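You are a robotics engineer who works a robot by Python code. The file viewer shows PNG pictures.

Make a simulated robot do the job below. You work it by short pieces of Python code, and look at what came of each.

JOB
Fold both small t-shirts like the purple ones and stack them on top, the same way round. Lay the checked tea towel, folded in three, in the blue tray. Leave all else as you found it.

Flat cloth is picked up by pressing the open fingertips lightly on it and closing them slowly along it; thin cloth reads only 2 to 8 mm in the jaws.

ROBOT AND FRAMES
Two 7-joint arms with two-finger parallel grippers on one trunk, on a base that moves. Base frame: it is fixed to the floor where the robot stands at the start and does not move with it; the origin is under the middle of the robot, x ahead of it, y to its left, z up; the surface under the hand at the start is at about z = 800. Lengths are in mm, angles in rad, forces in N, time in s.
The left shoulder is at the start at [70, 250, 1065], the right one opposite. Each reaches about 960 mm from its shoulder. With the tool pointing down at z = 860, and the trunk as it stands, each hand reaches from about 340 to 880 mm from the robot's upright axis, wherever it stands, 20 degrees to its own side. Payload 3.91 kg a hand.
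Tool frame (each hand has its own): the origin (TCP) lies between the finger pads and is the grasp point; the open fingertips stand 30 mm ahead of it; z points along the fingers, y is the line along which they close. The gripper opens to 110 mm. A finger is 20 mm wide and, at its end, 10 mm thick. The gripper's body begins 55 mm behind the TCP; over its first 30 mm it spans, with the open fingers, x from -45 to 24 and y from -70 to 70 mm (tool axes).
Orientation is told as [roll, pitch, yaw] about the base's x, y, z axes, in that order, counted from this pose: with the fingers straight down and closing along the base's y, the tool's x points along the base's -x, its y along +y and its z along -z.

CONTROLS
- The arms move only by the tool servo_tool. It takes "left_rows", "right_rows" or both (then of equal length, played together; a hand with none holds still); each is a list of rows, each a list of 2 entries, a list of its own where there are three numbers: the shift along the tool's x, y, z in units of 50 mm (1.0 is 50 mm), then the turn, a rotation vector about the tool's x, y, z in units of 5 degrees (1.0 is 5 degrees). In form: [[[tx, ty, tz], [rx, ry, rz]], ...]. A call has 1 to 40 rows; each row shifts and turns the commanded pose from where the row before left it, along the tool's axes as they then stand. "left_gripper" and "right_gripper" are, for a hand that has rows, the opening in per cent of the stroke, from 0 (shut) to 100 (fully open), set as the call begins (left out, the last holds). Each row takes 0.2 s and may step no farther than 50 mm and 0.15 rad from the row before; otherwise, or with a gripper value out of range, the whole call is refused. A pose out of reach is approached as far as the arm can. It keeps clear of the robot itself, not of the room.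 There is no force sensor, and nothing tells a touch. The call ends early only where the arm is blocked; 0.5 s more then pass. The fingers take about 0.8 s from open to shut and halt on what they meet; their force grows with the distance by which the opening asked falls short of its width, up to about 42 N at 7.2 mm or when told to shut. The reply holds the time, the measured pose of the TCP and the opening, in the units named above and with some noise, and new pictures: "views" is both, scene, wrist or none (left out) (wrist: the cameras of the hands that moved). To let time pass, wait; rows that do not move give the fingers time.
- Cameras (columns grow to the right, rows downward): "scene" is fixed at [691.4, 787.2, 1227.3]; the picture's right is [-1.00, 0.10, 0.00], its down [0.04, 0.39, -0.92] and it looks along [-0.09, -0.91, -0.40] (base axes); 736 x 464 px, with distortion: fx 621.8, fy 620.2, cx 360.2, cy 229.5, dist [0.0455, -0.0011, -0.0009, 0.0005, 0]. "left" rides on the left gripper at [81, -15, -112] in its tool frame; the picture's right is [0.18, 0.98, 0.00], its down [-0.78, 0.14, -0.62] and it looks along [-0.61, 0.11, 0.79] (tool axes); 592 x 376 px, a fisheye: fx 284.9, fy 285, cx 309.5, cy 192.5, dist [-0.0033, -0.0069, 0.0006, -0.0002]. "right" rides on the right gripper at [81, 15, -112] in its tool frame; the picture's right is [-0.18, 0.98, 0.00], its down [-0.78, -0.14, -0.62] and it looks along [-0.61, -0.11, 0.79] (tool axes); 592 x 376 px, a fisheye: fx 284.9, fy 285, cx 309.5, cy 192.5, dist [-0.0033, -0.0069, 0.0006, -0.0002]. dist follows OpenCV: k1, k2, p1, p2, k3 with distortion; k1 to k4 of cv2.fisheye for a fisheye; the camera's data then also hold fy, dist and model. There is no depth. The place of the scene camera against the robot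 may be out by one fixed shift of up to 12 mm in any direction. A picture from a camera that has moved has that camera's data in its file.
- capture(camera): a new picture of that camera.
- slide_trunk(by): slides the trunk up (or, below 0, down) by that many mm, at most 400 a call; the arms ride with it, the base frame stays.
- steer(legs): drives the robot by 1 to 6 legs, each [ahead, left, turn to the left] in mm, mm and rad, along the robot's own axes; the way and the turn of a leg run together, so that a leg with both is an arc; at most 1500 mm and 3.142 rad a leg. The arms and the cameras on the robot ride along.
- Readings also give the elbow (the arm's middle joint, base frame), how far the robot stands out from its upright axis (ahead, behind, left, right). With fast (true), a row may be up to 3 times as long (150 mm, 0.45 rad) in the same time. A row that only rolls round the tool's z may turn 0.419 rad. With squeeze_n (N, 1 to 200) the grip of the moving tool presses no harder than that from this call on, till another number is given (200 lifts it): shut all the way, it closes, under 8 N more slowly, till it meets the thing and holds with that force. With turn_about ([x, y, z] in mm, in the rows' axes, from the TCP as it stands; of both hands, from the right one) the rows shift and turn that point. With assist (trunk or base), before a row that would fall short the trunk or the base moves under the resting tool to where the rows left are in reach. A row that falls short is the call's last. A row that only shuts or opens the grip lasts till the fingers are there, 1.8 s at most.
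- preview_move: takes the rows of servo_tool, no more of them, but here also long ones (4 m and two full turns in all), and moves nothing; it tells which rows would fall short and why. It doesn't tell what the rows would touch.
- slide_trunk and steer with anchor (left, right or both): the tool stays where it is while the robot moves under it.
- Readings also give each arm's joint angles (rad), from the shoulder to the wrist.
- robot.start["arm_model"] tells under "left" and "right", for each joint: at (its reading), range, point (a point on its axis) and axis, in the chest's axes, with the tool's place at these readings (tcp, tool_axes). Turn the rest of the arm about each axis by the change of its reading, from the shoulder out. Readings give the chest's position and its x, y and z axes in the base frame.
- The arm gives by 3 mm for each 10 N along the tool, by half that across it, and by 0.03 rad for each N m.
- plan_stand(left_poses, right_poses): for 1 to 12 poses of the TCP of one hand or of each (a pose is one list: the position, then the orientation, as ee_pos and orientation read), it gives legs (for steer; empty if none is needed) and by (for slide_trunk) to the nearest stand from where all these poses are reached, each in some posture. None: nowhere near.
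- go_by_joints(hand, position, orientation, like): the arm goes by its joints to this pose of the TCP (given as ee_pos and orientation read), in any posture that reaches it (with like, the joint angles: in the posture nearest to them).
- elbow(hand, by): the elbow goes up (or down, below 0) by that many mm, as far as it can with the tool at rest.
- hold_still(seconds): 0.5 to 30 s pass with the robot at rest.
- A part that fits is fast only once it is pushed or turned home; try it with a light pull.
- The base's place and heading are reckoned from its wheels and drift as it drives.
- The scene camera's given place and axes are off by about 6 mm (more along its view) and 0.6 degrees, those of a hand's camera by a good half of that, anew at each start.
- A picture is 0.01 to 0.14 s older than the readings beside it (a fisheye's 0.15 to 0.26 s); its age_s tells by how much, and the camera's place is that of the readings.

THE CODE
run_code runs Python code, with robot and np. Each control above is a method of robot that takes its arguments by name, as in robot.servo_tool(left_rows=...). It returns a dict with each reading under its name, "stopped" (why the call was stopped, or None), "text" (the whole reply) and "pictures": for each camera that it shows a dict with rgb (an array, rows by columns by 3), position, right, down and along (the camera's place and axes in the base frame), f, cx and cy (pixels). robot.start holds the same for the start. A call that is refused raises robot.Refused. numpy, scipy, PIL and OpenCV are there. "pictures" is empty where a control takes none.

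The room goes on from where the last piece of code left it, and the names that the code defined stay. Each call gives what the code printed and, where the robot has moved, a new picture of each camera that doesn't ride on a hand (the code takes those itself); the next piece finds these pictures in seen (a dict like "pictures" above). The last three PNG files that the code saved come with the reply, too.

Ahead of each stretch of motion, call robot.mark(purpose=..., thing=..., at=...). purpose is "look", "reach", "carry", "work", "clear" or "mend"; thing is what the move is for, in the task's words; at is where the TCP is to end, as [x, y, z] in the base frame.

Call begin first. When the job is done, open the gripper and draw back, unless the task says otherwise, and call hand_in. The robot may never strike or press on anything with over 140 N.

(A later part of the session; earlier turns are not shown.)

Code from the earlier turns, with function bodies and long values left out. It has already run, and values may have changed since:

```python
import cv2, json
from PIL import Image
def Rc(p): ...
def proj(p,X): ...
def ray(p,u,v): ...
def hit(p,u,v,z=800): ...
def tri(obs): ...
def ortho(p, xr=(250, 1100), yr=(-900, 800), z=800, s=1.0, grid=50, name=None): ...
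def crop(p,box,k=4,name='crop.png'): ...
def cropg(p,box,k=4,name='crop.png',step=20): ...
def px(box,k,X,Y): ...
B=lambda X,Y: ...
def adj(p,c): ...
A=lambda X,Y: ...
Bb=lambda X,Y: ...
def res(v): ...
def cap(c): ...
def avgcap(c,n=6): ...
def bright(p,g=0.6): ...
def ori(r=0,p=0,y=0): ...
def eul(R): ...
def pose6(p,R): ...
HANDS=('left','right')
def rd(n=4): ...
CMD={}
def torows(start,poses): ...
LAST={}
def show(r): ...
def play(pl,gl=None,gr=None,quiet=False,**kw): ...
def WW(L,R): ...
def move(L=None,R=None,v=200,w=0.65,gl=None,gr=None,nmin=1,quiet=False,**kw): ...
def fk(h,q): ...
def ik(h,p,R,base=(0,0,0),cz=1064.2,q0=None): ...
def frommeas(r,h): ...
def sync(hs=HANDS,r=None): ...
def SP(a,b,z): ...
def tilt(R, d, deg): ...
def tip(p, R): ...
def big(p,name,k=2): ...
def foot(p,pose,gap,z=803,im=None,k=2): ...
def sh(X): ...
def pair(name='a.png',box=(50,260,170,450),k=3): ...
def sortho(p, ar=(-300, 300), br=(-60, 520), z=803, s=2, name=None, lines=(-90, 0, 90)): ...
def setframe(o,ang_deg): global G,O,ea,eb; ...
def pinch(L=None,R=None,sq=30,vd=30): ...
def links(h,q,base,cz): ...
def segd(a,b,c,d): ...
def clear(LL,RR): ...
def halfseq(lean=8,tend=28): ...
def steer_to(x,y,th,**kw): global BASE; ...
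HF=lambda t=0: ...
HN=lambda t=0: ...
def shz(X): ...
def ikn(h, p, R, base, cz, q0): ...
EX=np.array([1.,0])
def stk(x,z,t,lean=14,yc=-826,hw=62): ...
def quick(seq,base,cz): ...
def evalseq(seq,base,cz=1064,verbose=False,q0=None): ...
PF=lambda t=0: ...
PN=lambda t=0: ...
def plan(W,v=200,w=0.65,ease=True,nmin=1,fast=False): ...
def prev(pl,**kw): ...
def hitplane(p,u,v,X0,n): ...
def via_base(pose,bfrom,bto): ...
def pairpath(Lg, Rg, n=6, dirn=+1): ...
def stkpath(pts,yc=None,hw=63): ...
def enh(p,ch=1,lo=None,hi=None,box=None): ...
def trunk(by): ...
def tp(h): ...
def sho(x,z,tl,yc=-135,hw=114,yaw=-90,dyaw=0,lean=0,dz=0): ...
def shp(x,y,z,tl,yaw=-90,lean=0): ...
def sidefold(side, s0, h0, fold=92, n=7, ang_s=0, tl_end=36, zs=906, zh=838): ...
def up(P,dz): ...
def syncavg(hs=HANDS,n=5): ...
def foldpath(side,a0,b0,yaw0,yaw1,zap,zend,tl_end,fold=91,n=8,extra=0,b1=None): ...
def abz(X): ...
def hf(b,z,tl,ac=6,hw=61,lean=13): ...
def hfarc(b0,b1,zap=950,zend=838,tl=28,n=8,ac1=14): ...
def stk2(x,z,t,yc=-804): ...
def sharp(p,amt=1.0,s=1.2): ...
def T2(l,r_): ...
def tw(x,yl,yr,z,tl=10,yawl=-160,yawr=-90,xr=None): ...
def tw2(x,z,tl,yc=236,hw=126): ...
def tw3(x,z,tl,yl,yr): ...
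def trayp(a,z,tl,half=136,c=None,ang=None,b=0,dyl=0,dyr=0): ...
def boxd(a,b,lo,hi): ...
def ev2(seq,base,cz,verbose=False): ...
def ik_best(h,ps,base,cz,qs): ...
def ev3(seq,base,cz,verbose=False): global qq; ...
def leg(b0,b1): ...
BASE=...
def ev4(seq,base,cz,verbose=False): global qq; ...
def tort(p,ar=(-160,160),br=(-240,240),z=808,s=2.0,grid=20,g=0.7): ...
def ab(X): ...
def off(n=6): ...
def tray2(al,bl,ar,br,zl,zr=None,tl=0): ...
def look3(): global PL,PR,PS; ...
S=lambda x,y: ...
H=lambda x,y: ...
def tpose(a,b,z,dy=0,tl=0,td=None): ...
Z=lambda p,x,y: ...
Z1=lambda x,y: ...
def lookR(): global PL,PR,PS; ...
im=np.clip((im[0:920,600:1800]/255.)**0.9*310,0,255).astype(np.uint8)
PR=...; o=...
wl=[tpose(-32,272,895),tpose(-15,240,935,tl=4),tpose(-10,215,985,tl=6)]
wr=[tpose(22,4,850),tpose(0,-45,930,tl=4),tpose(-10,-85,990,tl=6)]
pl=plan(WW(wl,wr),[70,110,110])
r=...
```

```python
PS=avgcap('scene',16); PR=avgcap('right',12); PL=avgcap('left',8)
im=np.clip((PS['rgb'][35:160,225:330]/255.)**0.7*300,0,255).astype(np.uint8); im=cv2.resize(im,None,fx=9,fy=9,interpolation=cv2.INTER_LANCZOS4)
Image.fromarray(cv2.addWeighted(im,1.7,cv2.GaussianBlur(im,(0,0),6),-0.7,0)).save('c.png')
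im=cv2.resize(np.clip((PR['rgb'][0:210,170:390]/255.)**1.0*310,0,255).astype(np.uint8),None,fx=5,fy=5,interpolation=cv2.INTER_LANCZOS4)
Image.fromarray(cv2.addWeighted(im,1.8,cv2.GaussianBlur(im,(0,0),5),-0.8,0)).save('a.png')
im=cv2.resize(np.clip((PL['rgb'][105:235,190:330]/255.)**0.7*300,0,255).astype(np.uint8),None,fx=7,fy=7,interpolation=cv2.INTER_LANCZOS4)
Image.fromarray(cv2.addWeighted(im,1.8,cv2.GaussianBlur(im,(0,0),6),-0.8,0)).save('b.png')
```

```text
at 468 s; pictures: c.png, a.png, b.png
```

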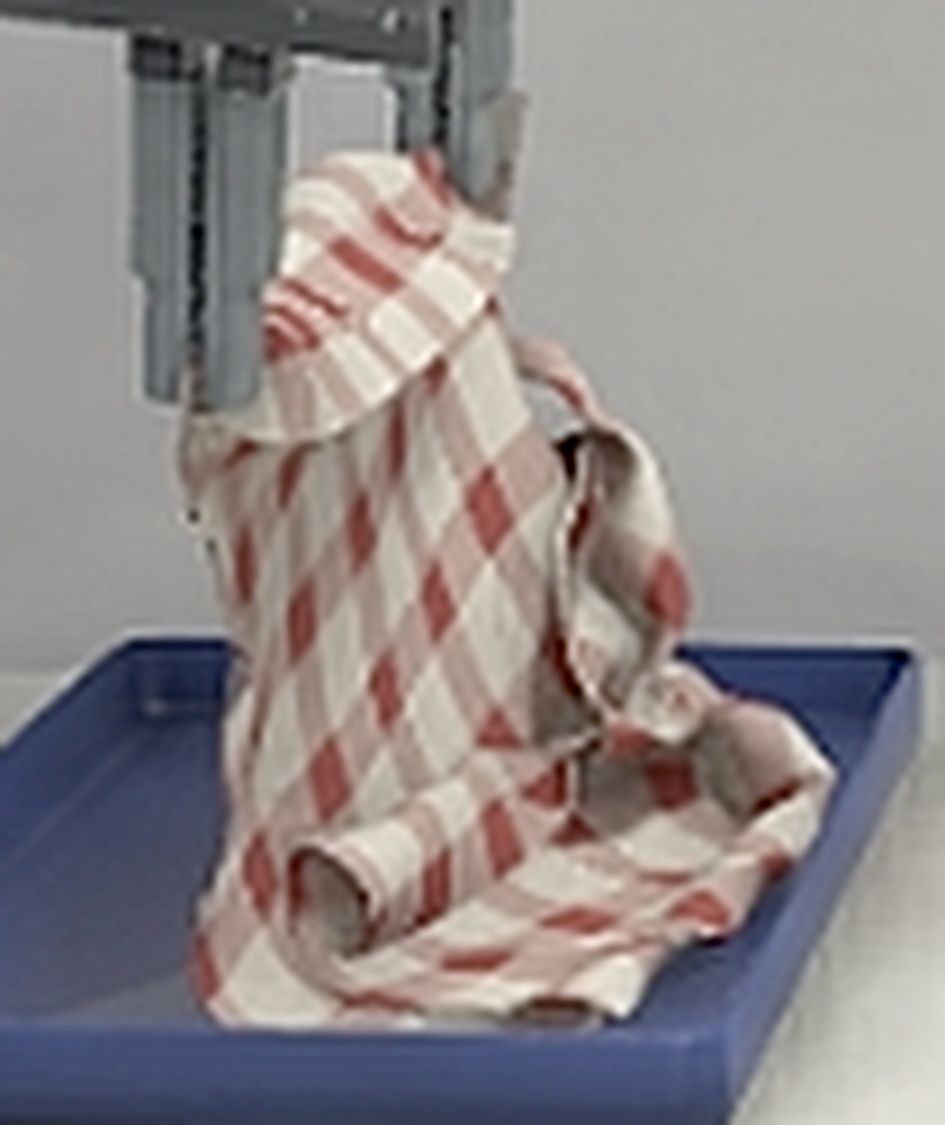

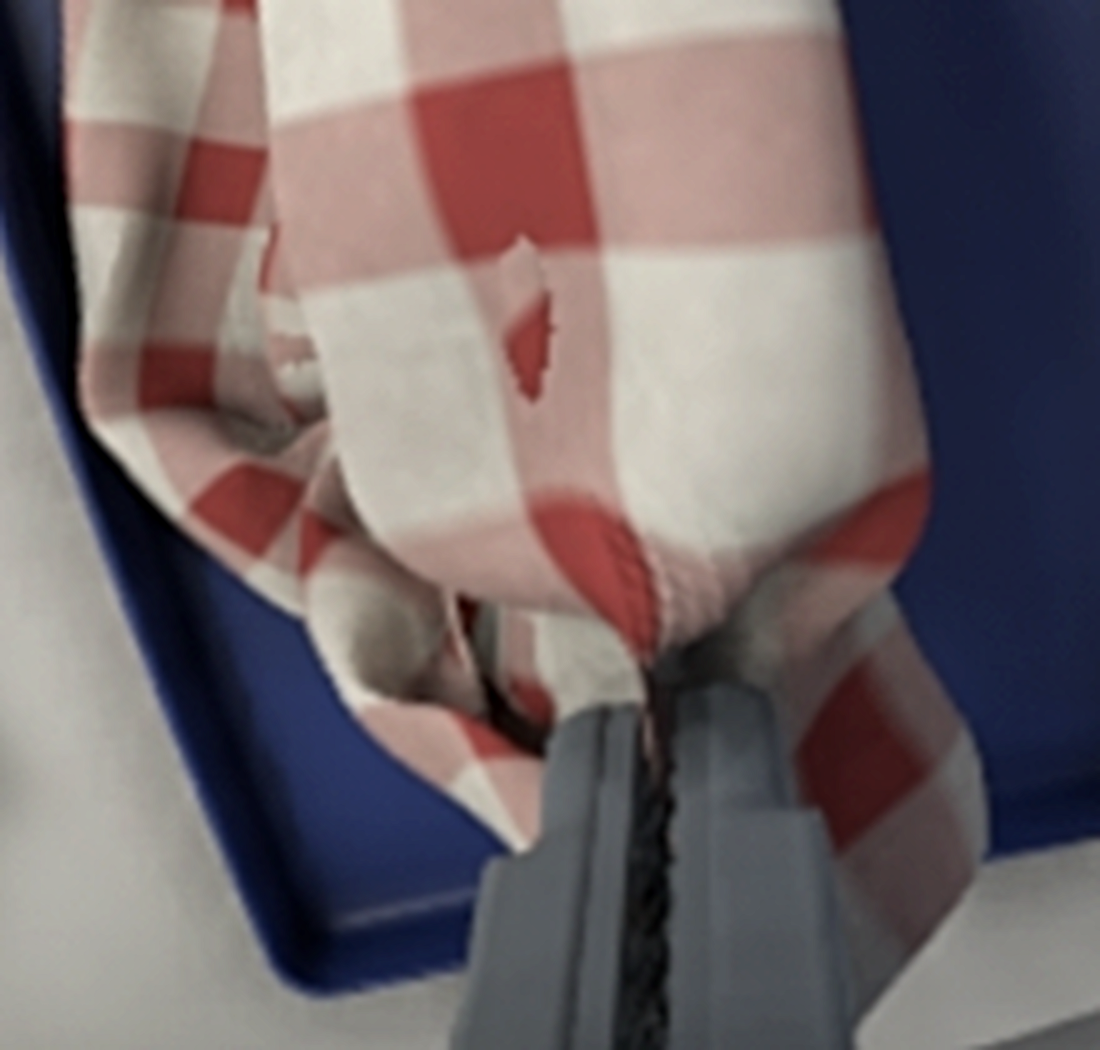

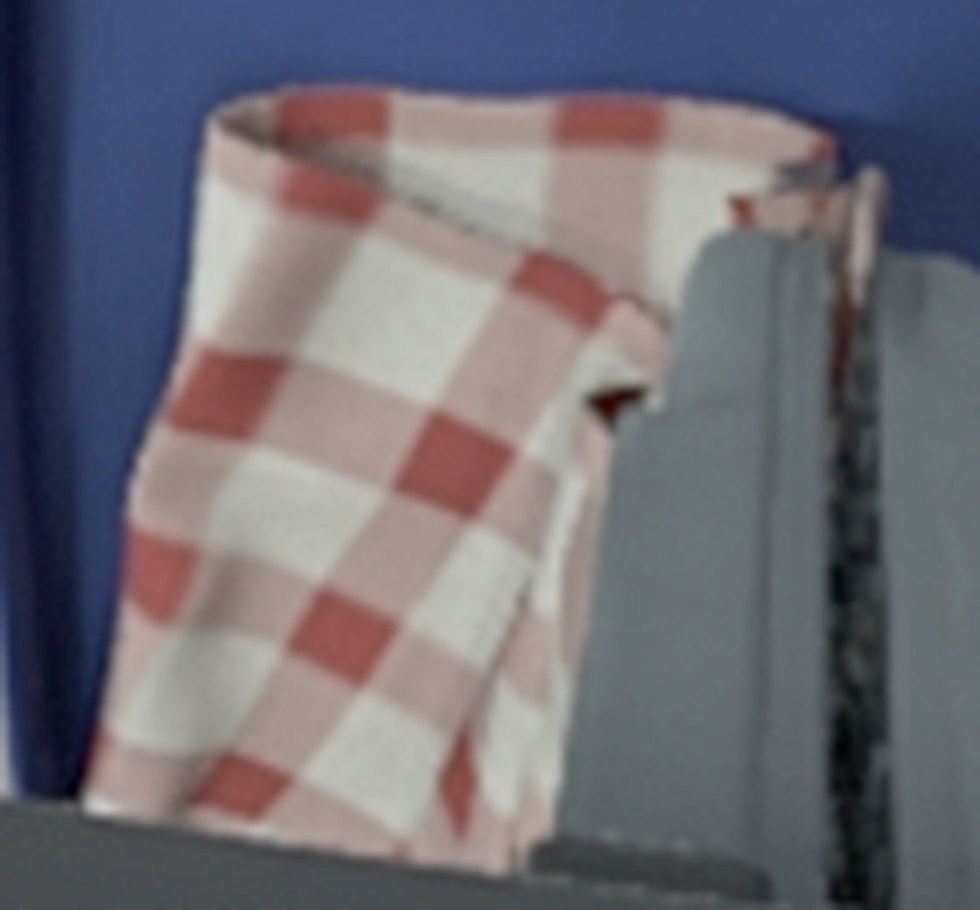

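```python
robot.mark(purpose='mend',thing='checked tea towel',at=(CMD['left'][0]+[0,0,200]).round().tolist())
r=robot.slide_trunk(by=200); LAST['r']=r; print(r['stopped'],r['chest position'])
for h in HANDS: CMD[h]=(CMD[h][0]+[0,0,200],CMD[h][1])
o=off(5); print(o)
for h in HANDS: CMD[h]=(CMD[h][0]+o[h],CMD[h][1])
look3()
def tabp(x,z,tl,y0=-325,ang=-5,half=150,dzr=0):
    a=np.radians(ang); u=np.array([np.cos(a),np.sin(a),0]); v=np.array([-np.sin(a),np.cos(a),0]); c=np.array([x,y0+(x-880)*np.tan(a),z]); R=tilt(ori(0,0,ang-90),u,tl)
    return tip(c+half*v,R),tip(c-half*v+[0,0,dzr],R)
seq=[trayp(0,1320,12,half=150,b=65),tabp(860,1320,20),tabp(880,1230,20),tabp(850,1020,20),tabp(750,900,15),tabp(660,810,10)]
seq.append((seq[-1][0],tabp(560,805,15,half=130)[1]))
print(ev4(seq,BASE,1327,True))
```

```text
None [104.2, -397.3, 1326.1]
{'left': array([-1.6, -2.8, -1.7]), 'right': array([-0.1, -1.5, -2.5])}
[ 1.85  0.32 -1.49  1.17  1.57 -1.73 -0.49] [ 1.79  0.34 -1.38  0.88 -1.64  1.71 -1.26] [ 647. -240. 1437.] [ 367. -907. 1414.] 390
[ 2.02  1.18 -1.65  1.58  1.52 -1.64 -0.87] [ 1.92 -0.39 -1.63  0.52 -1.44  1.47 -0.97] [ 550.   77. 1402.] [ 449. -632. 1452.] 390
[ 1.84  1.2  -1.65  1.6   1.45 -1.48 -0.86] [ 1.77 -0.4  -1.65  0.52 -1.54  1.37 -0.95] [ 553.   81. 1371.] [ 462. -633. 1400.] 381
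[ 1.42  1.26 -1.65  1.72  1.22 -1.12 -0.7 ] [ 1.46 -0.28 -1.72  0.8  -1.82  1.17 -0.72] [ 539.   96. 1306.] [ 466. -681. 1285.] 300
[ 1.13  1.31 -1.65  1.86  1.05 -0.99 -0.52] [ 1.28 -0.15 -1.78  1.1  -1.99  1.17 -0.49] [ 515.  114. 1275.] [ 446. -727. 1214.] 210
[ 0.89  1.29 -1.65  1.91  0.89 -0.89 -0.36] [ 1.11 -0.09 -1.81  1.24 -2.13  1.19 -0.39] [ 504.  116. 1246.] [ 416. -744. 1148.] 138
[ 0.89  1.29 -1.65  1.91  0.89 -0.89 -0.36] [ 0.99 -0.01 -1.83  1.57 -2.42  1.32 -0.11] [ 504.  116. 1246.] [ 384. -765. 1106.] 107
(138, 0.0, -907, 107, np.float64(0.0))
at 472 s; pictures: scene, b.png, c.png, a.png
```

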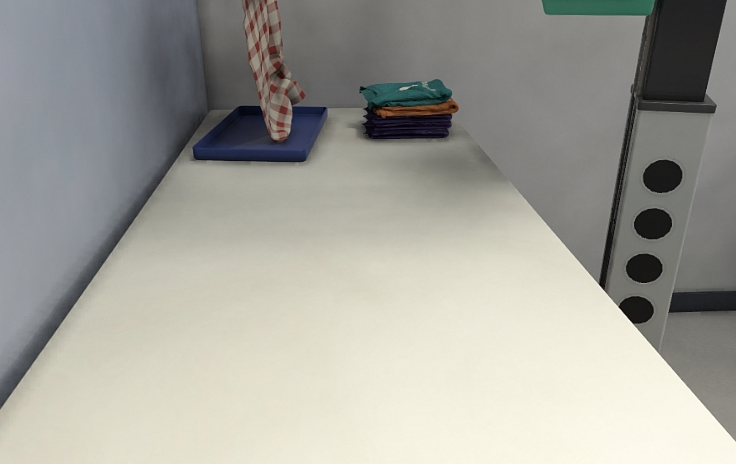

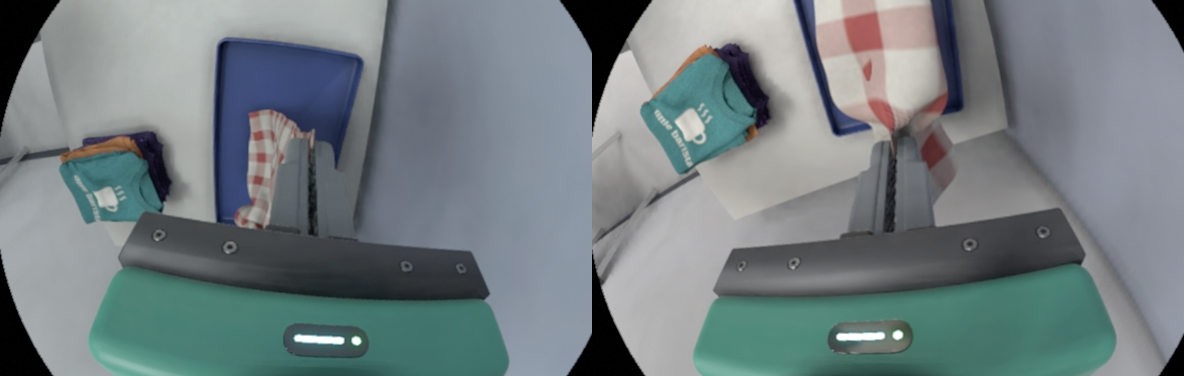

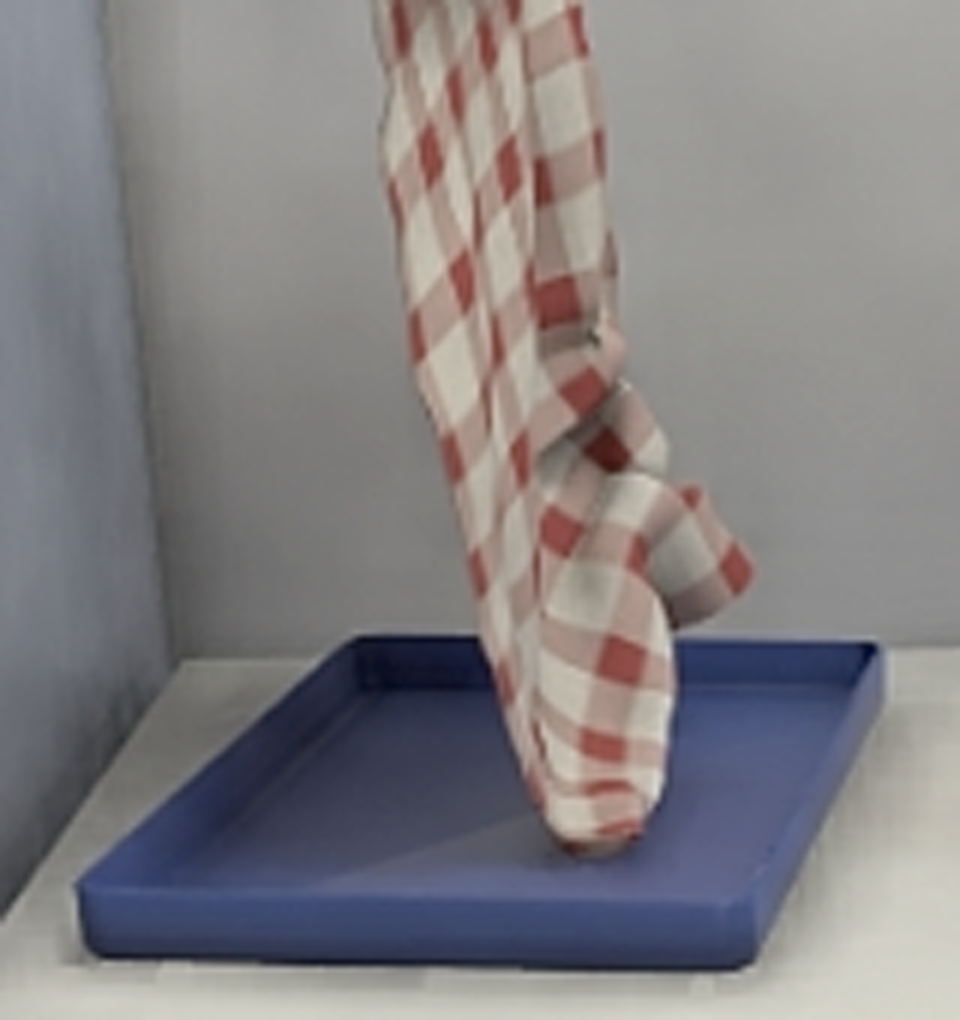

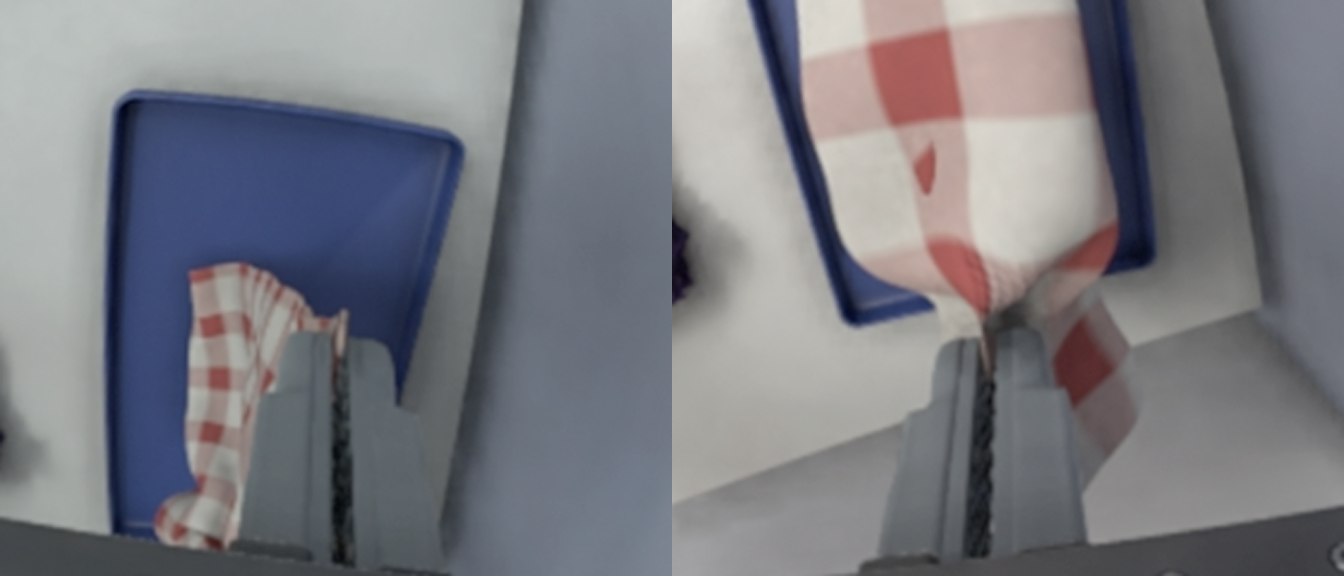

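```python
B2=np.array([50,-170,0.0])
def tabp(x,z,tl,y0=-170,half=151,dzr=0,dxr=0):
    R=tilt(ori(0,0,-90),EX,tl); return tip([x,y0+half,z],R),tip([x+dxr,y0-half,z+dzr],R)
Lt,Rt=tabp(820,1290,18)
Lg,Rg=via_base(Lt,B2,BASE),via_base(Rt,B2,BASE)
seq=[tabp(*a) for a in [(820,1290,18),(880,1200,22),(760,1070,18),(640,950,14),(520,830,10),(450,810,8)]]
print(ev4(seq,B2,1326,True))
Ls,Rs=pairpath(Lg,Rg,3); Ls=[(p+[0,0,d],R) for (p,R),d in zip(Ls,(25,15,0))]; Rs=[(p+[0,0,d],R) for (p,R),d in zip(Rs,(25,15,0))]
pl=plan(WW(Ls,Rs),120)
if prev(pl):
    robot.mark(purpose='mend',thing='checked tea towel',at=Lt[0].round().tolist())
    r=play(pl,quiet=True)
    r=steer_to(*B2)
    PS=avgcap('scene',5); PL=avgcap('left',3); PR=avgcap('right',3)
    Image.fromarray(cv2.resize(np.clip((PS['rgb'][0:260,120:380]/255.)**0.8*290,0,255).astype(np.uint8),None,fx=4,fy=4,interpolation=cv2.INTER_CUBIC)).save('c.png')
    Image.fromarray(np.hstack([PL['rgb'],PR['rgb']])).save('b.png')
```

```text
[ 1.84  0.42 -1.57  1.2   1.54 -1.54 -0.8 ] [ 1.77  0.42 -1.45  1.2  -1.7   1.61 -0.8 ] [ 483.  226. 1426.] [ 490. -565. 1403.] 430
[ 1.72  0.36 -1.65  1.06  1.46 -1.33 -0.85] [ 1.69  0.36 -1.58  1.06 -1.74  1.36 -0.85] [ 501.  202. 1383.] [ 503. -543. 1371.] 415
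[ 1.54  0.57 -1.65  1.55  1.28 -1.31 -0.54] [ 1.54  0.56 -1.65  1.55 -1.86  1.31 -0.53] [ 472.  277. 1315.] [ 473. -618. 1315.] 339
[ 1.32  0.67 -1.68  1.84  1.07 -1.29 -0.31] [ 1.29  0.67 -1.65  1.83 -2.09  1.31 -0.32] [ 440.  312. 1243.] [ 438. -653. 1236.] 255
[ 1.    0.71 -1.69  1.95  0.79 -1.27 -0.16] [ 1.02  0.7  -1.71  1.95 -2.35  1.27 -0.15] [ 391.  324. 1155.] [ 394. -664. 1157.] 176
[ 0.84  0.74 -1.65  2.06  0.67 -1.34 -0.11] [ 0.84  0.74 -1.65  2.06 -2.47  1.34 -0.11] [ 355.  334. 1121.] [ 355. -674. 1120.] 137
(140, 0.0, -674, 137, np.float64(0.39))
7 rows: every row is in reach
left [ 808.4  -25.4 1318.8] [ 17.9   0.3 -90.3] gap 2.1 cmd [ 808.4  -25.4 1318.8] q [1.843, 0.428, -1.571, 1.216, 1.536, -1.541, -0.782]
right [ 809.6 -326.8 1320.1] [ 18.    0.  -90.3] gap 2.9 cmd [ 809.6 -326.8 1320.1] q [1.766, 0.419, -1.429, 1.203, -1.709, 1.614, -0.798]
t 477.3 stopped None base [49.0, -175.1, 0.005] chest [54.2, -172.0, 1328.1]
at 478 s; pictures: scene, c.png, b.png
```

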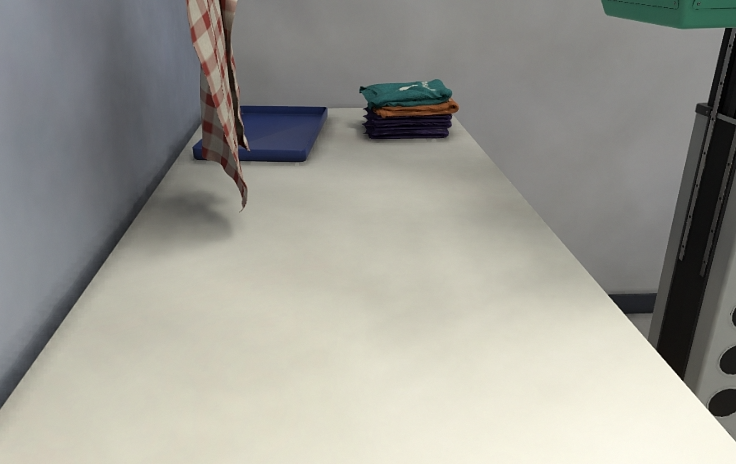

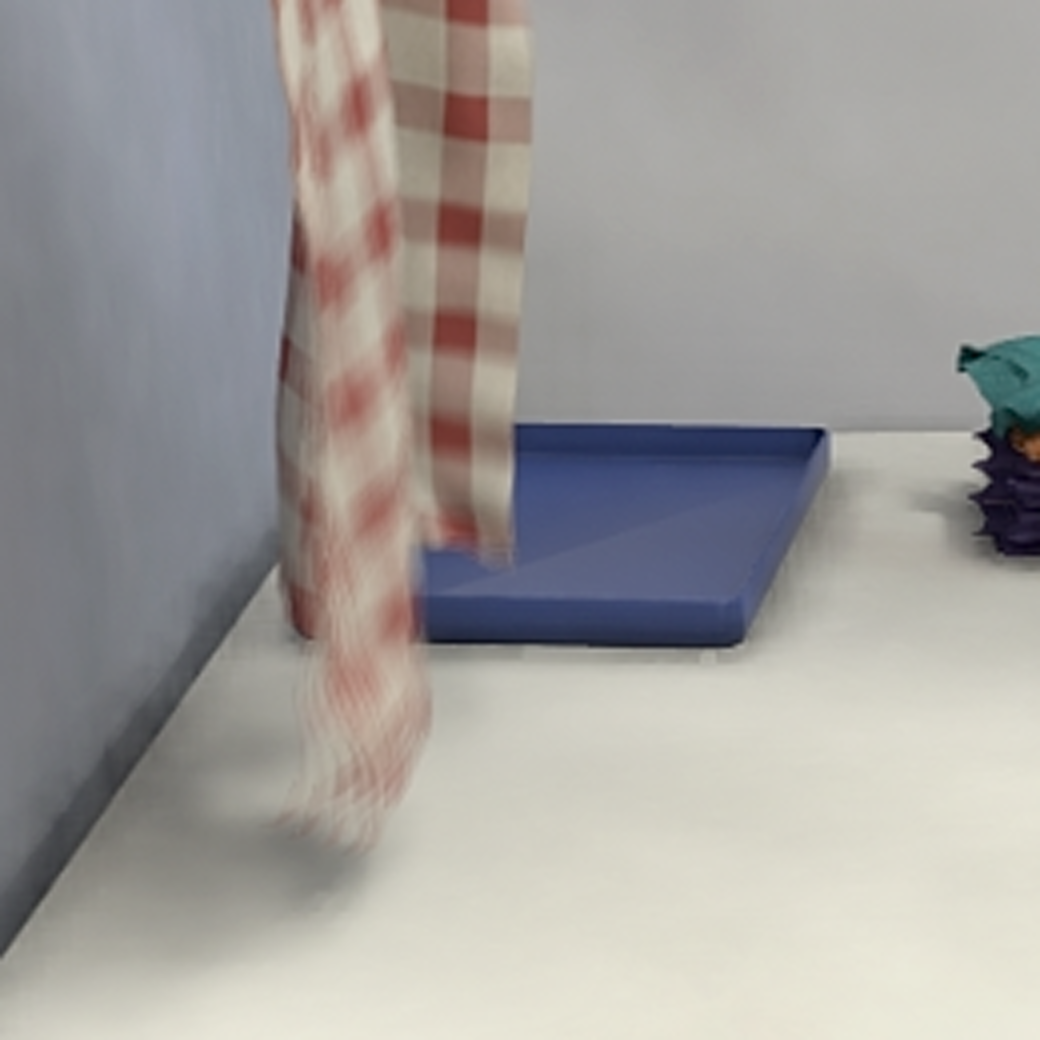

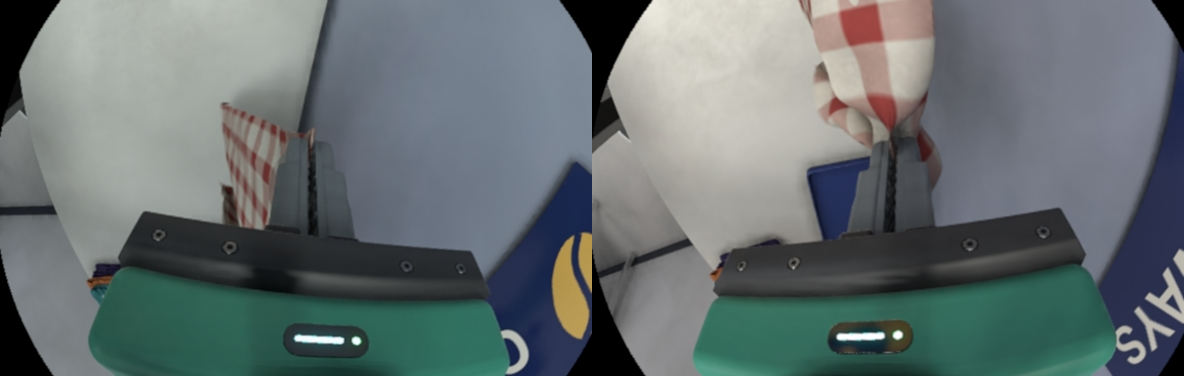

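```python
Y0=-176
def lp(xl,zl,xr,zr,tl,half=147):
    R=tilt(ori(0,0,-90),EX,tl); return tip([xl,Y0+half,zl],R),tip([xr,Y0-half,zr],R)
w0=lp(903,1284,903,1215,23)
pl=plan(WW([w0[0]],[w0[1]]),70)
if prev(pl):
    robot.mark(purpose='mend',thing='checked tea towel',at=lp(432,815,512,808,10)[0][0].round().tolist())
    play(pl,quiet=True)
    wp=[lp(885,1255,885,1183,22),lp(790,1168,790,1093,19),lp(650,1028,650,953,15),lp(545,922,545,847,12),lp(505,880,515,815,11),lp(432,818,510,811,10)]
    pl=plan(WW([w[0] for w in wp],[w[1] for w in wp]),[110,160,170,160,120,110])
    print(np.round([np.linalg.norm((l[0]+30*l[1][:,2])-(r_[0]+30*r_[1][:,2])) for l,r_ in zip(pl['left'],pl['right'])]))
    if prev(pl):
        r=play(pl); print(off(4))
        PS=avgcap('scene',6); PL=avgcap('left',4); PR=avgcap('right',6)
        Image.fromarray(cv2.resize(np.clip((PS['rgb'][120:330,120:460]/255.)**0.9*280,0,255).astype(np.uint8),None,fx=3.5,fy=3.5,interpolation=cv2.INTER_CUBIC)).save('c.png')
        Image.fromarray(np.hstack([PL['rgb'],PR['rgb']])).save('b.png')
        ortho(PS,(380,960),(-420,60),803,1.7,name='a.png')
```

```text
10 rows: every row is in reach
[302. 303. 303. 303. 303. 303. 303. 304. 303. 303. 303. 303. 304. 304.
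 304. 304. 303. 303. 302. 300. 299. 300. 302. 304.]
24 rows: every row is in reach
left [426.9 -28.6 845.2] [ 10.1  -0.2 -90.1] gap 2.1 cmd [426.8 -29.  847.5] q [1.115, 0.675, -2.007, 2.117, 0.653, -1.22, 0.164]
right [ 507.9 -321.9  840.4] [ 10.2  -0.3 -90.4] gap 2.9 cmd [ 504.8 -323.   840.5] q [1.049, 0.675, -1.799, 1.923, -2.37, 1.21, -0.099]
t 489.5 stopped None base [49.1, -175.4, 0.005] chest [54.4, -173.1, 1328.7]
{'left': array([-0.4, -0.2, -1.9]), 'right': array([ 4. ,  1.2, -0.6])}
at 489 s; pictures: scene, c.png, b.png, a.png
```

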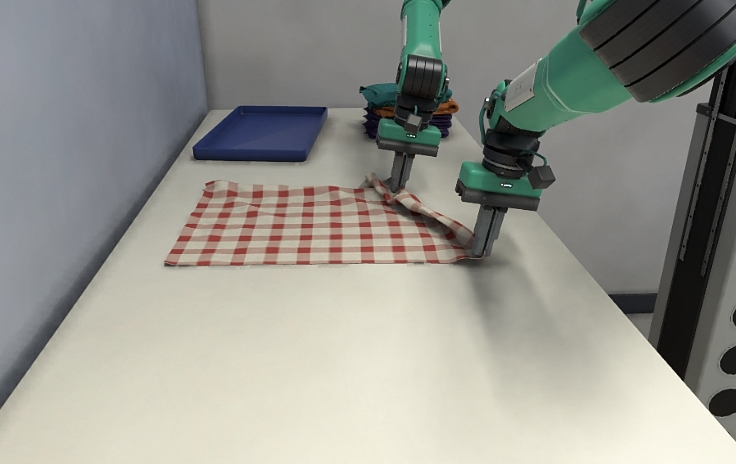

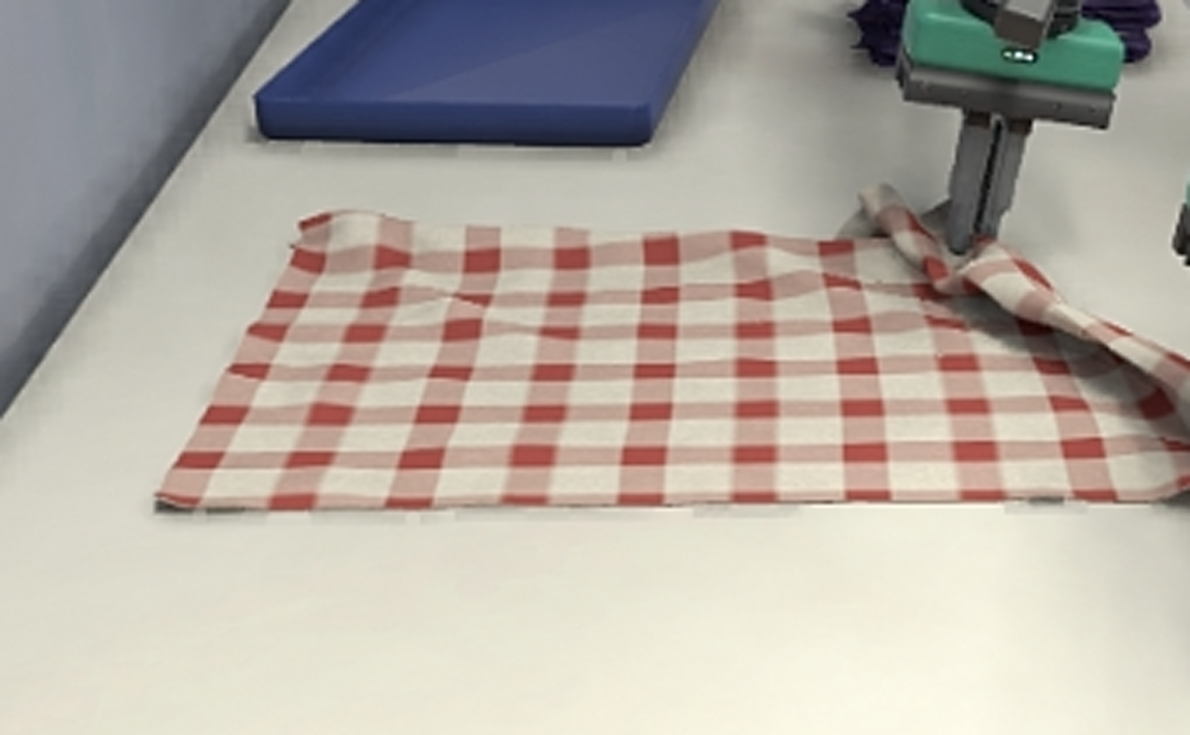

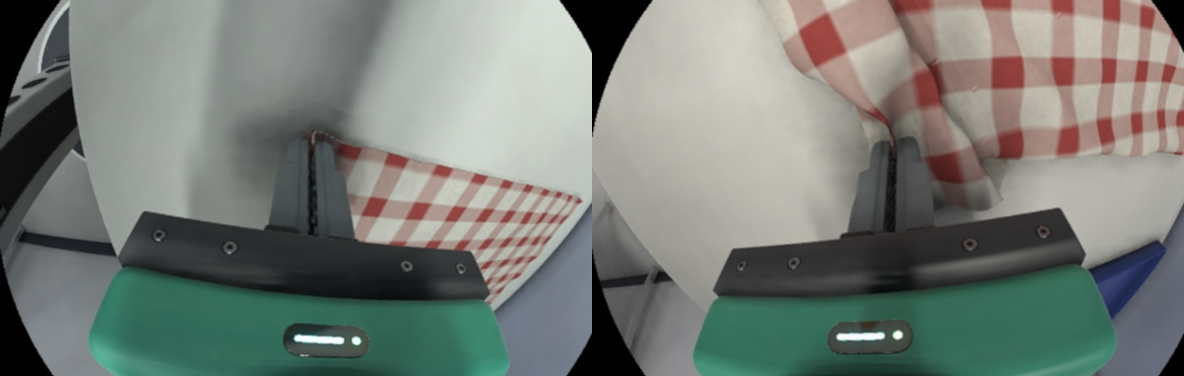

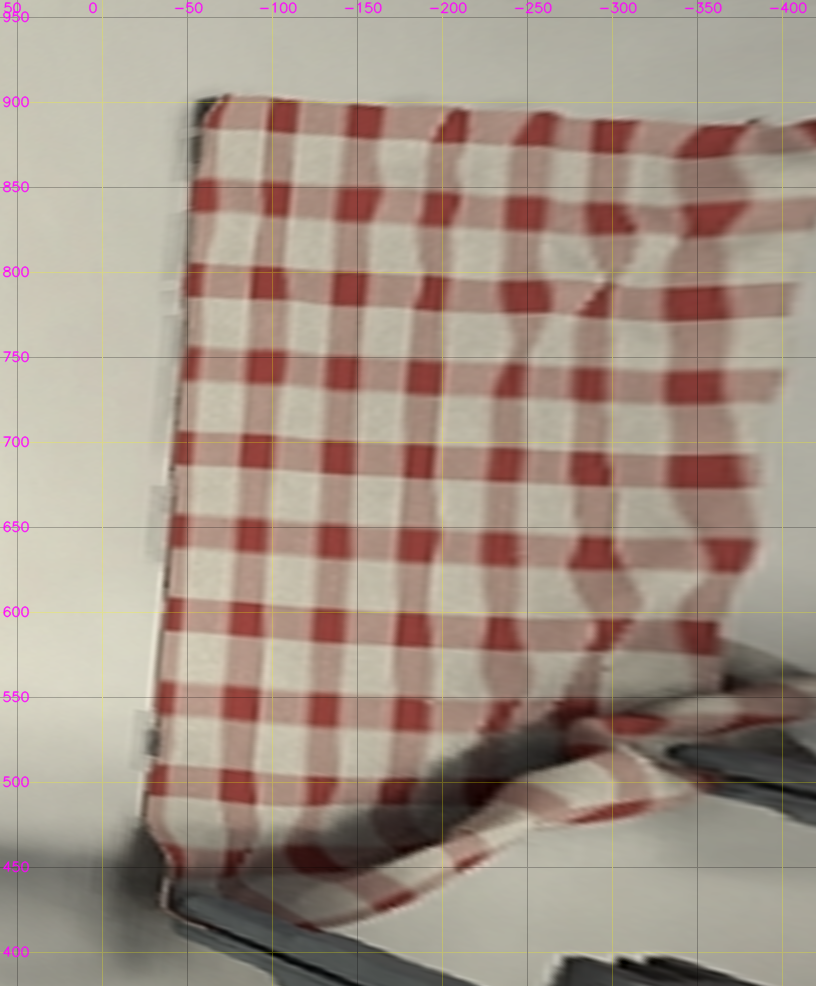

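```python
o=off(5)
for h in HANDS: CMD[h]=(CMD[h][0]+o[h],CMD[h][1])
def rp(x,y,z,tl=0,yaw=-90): return tip([x,y,z],tilt(ori(0,0,yaw),EX,tl))
robot.mark(purpose='mend',thing='checked tea towel',at=rp(495,-335,865)[0].round().tolist())
move(R=[rp(512,-322,812,10)],gr=36,nmin=2,quiet=True)
pl=plan(WW(None,[rp(505,-324,845,7),rp(495,-335,868,0)]),80)
if prev(pl):
    r=play(pl,gr=44)
    PS=avgcap('scene',8); PR=avgcap('right',8)
    Image.fromarray(cv2.resize(np.clip((PS['rgb'][140:280,300:520]/255.)**0.9*280,0,255).astype(np.uint8),None,fx=5.5,fy=5.5,interpolation=cv2.INTER_CUBIC)).save('c.png')
    Image.fromarray(cv2.resize(PR['rgb'][0:230,130:480],None,fx=3.5,fy=3.5,interpolation=cv2.INTER_CUBIC)).save('b.png')
    ortho(PR,(400,640),(-440,-220),805,4,grid=20,name='a.png')
```

```text
5 rows: every row is in reach
left [426.7 -28.8 845.4] [ 10.1  -0.2 -90.1] gap 2.1 cmd [426.4 -29.2 845.6] q [1.117, 0.675, -2.007, 2.117, 0.653, -1.222, 0.164]
right [ 493.1 -337.4  899. ] [  0.2   0.1 -90.1] gap 43.9 cmd [ 495. -335.  898.] q [1.138, 0.74, -1.74, 2.004, -2.075, 1.304, -0.213]
t 491.7 stopped None base [49.1, -175.4, 0.005] chest [54.3, -173.4, 1328.7]
at 492 s; pictures: scene, c.png, b.png, a.png
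```

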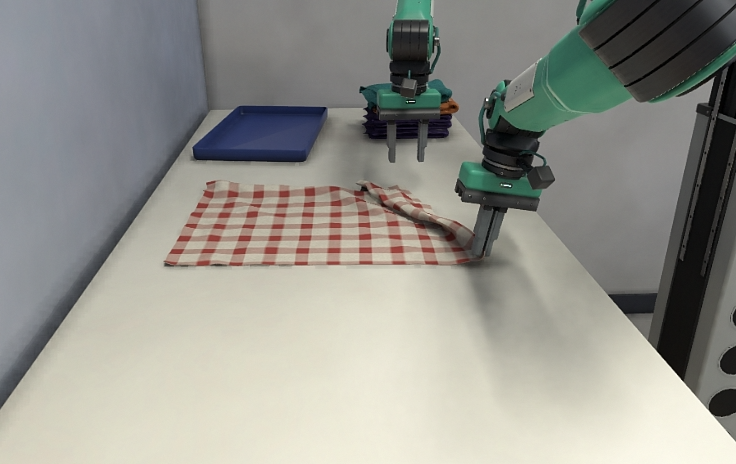

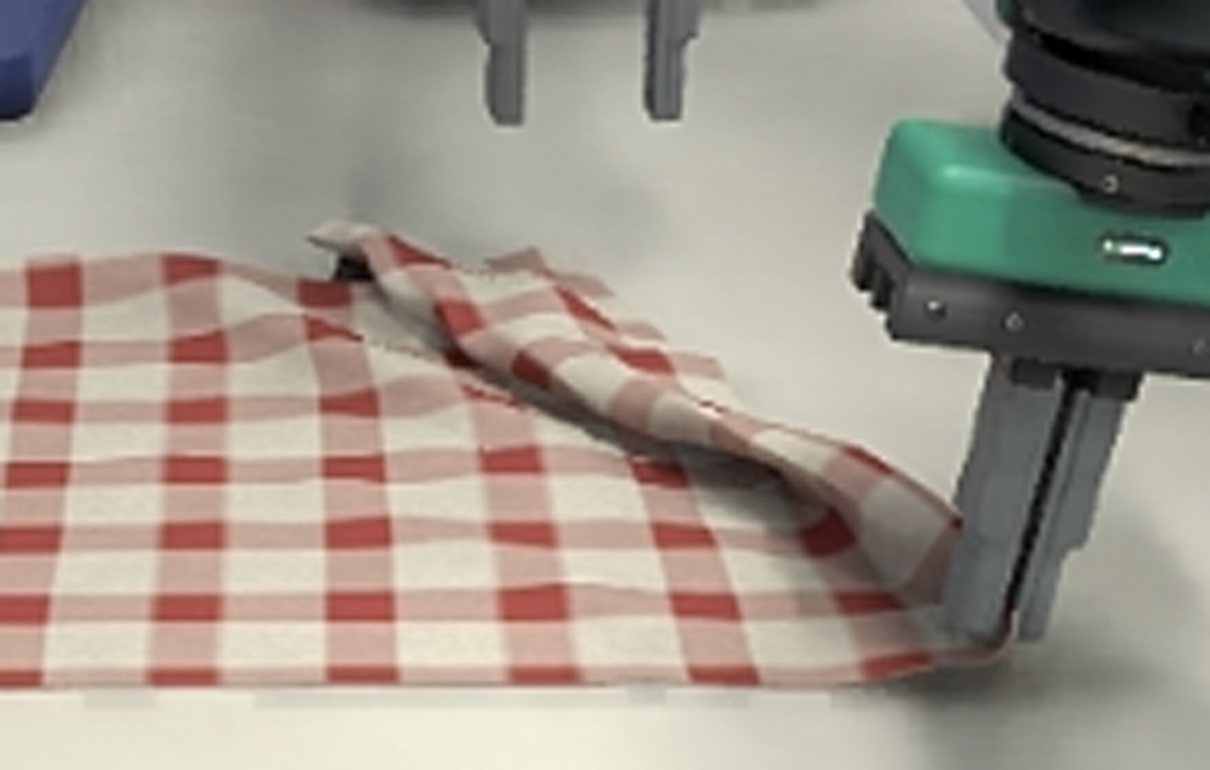

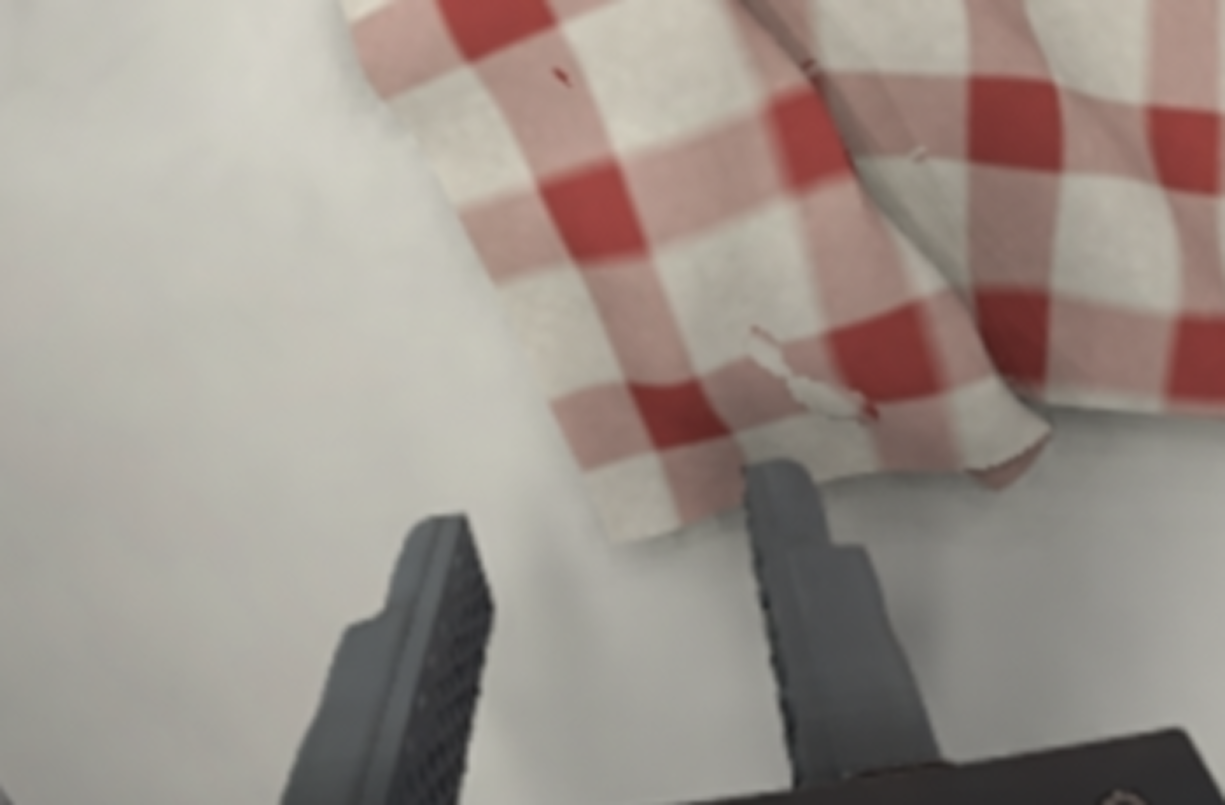

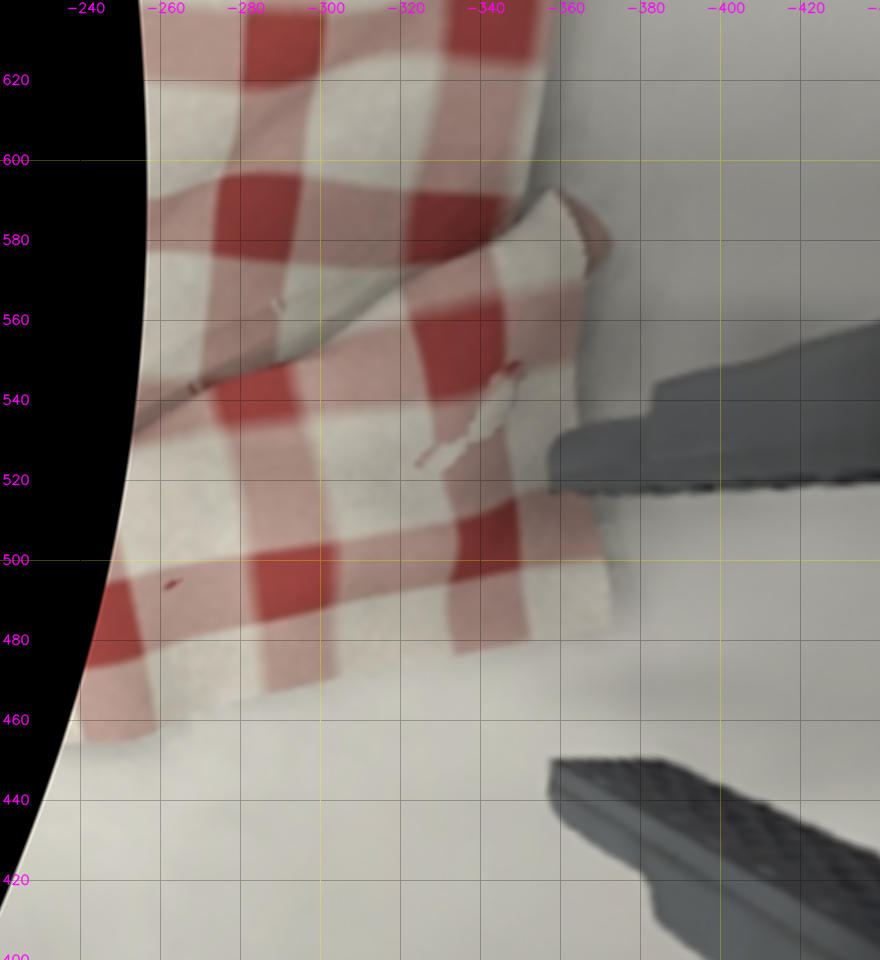

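```python
robot.mark(purpose='mend',thing='checked tea towel',at=rp(402,-362,799.5)[0].round().tolist())
pl=plan(WW(None,[rp(494,-352,835),rp(493,-354,812),rp(493,-354,798.5)]),[60,50,35])
if prev(pl):
    play(pl,gr=0,quiet=True); print(off(3))
    pl=plan(WW(None,[rp(400,-360,798.5)]),70)
    if prev(pl):
        r=play(pl); print(off(3))
        PS=avgcap('scene',8); PR=avgcap('right',8)
        Image.fromarray(cv2.resize(np.clip((PS['rgb'][140:280,300:520]/255.)**0.9*280,0,255).astype(np.uint8),None,fx=5.5,fy=5.5,interpolation=cv2.INTER_CUBIC)).save('c.png')
        Image.fromarray(cv2.resize(PR['rgb'][0:230,200:592],None,fx=3.2,fy=3.2,interpolation=cv2.INTER_CUBIC)).save('b.png')
        ortho(PS,(350,960),(-440,40),803,1.7,name='a.png')
```

```text
9 rows: every row is in reach
{'left': array([-1.1, -0.1,  0.7]), 'right': array([-1.2, -1.8,  4. ])}
8 rows: every row is in reach
left [425.4 -29.5 845.9] [ 10.1  -0.2 -90.1] gap 2.1 cmd [426.4 -29.2 845.6] q [1.117, 0.675, -2.007, 2.119, 0.656, -1.222, 0.164]
right [ 400.6 -360.1  831.2] [  0.2   0.2 -90.1] gap 0.0 cmd [ 400.  -360.   828.5] q [0.977, 0.813, -1.857, 2.101, -2.337, 1.218, -0.08]
t 495.8 stopped None base [49.1, -175.4, 0.005] chest [53.3, -173.8, 1327.8]
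{'left': array([-1. , -0. ,  0.7]), 'right': array([-0.1, -0.6,  2.8])}
at 496 s; pictures: scene, c.png, b.png, a.png
```

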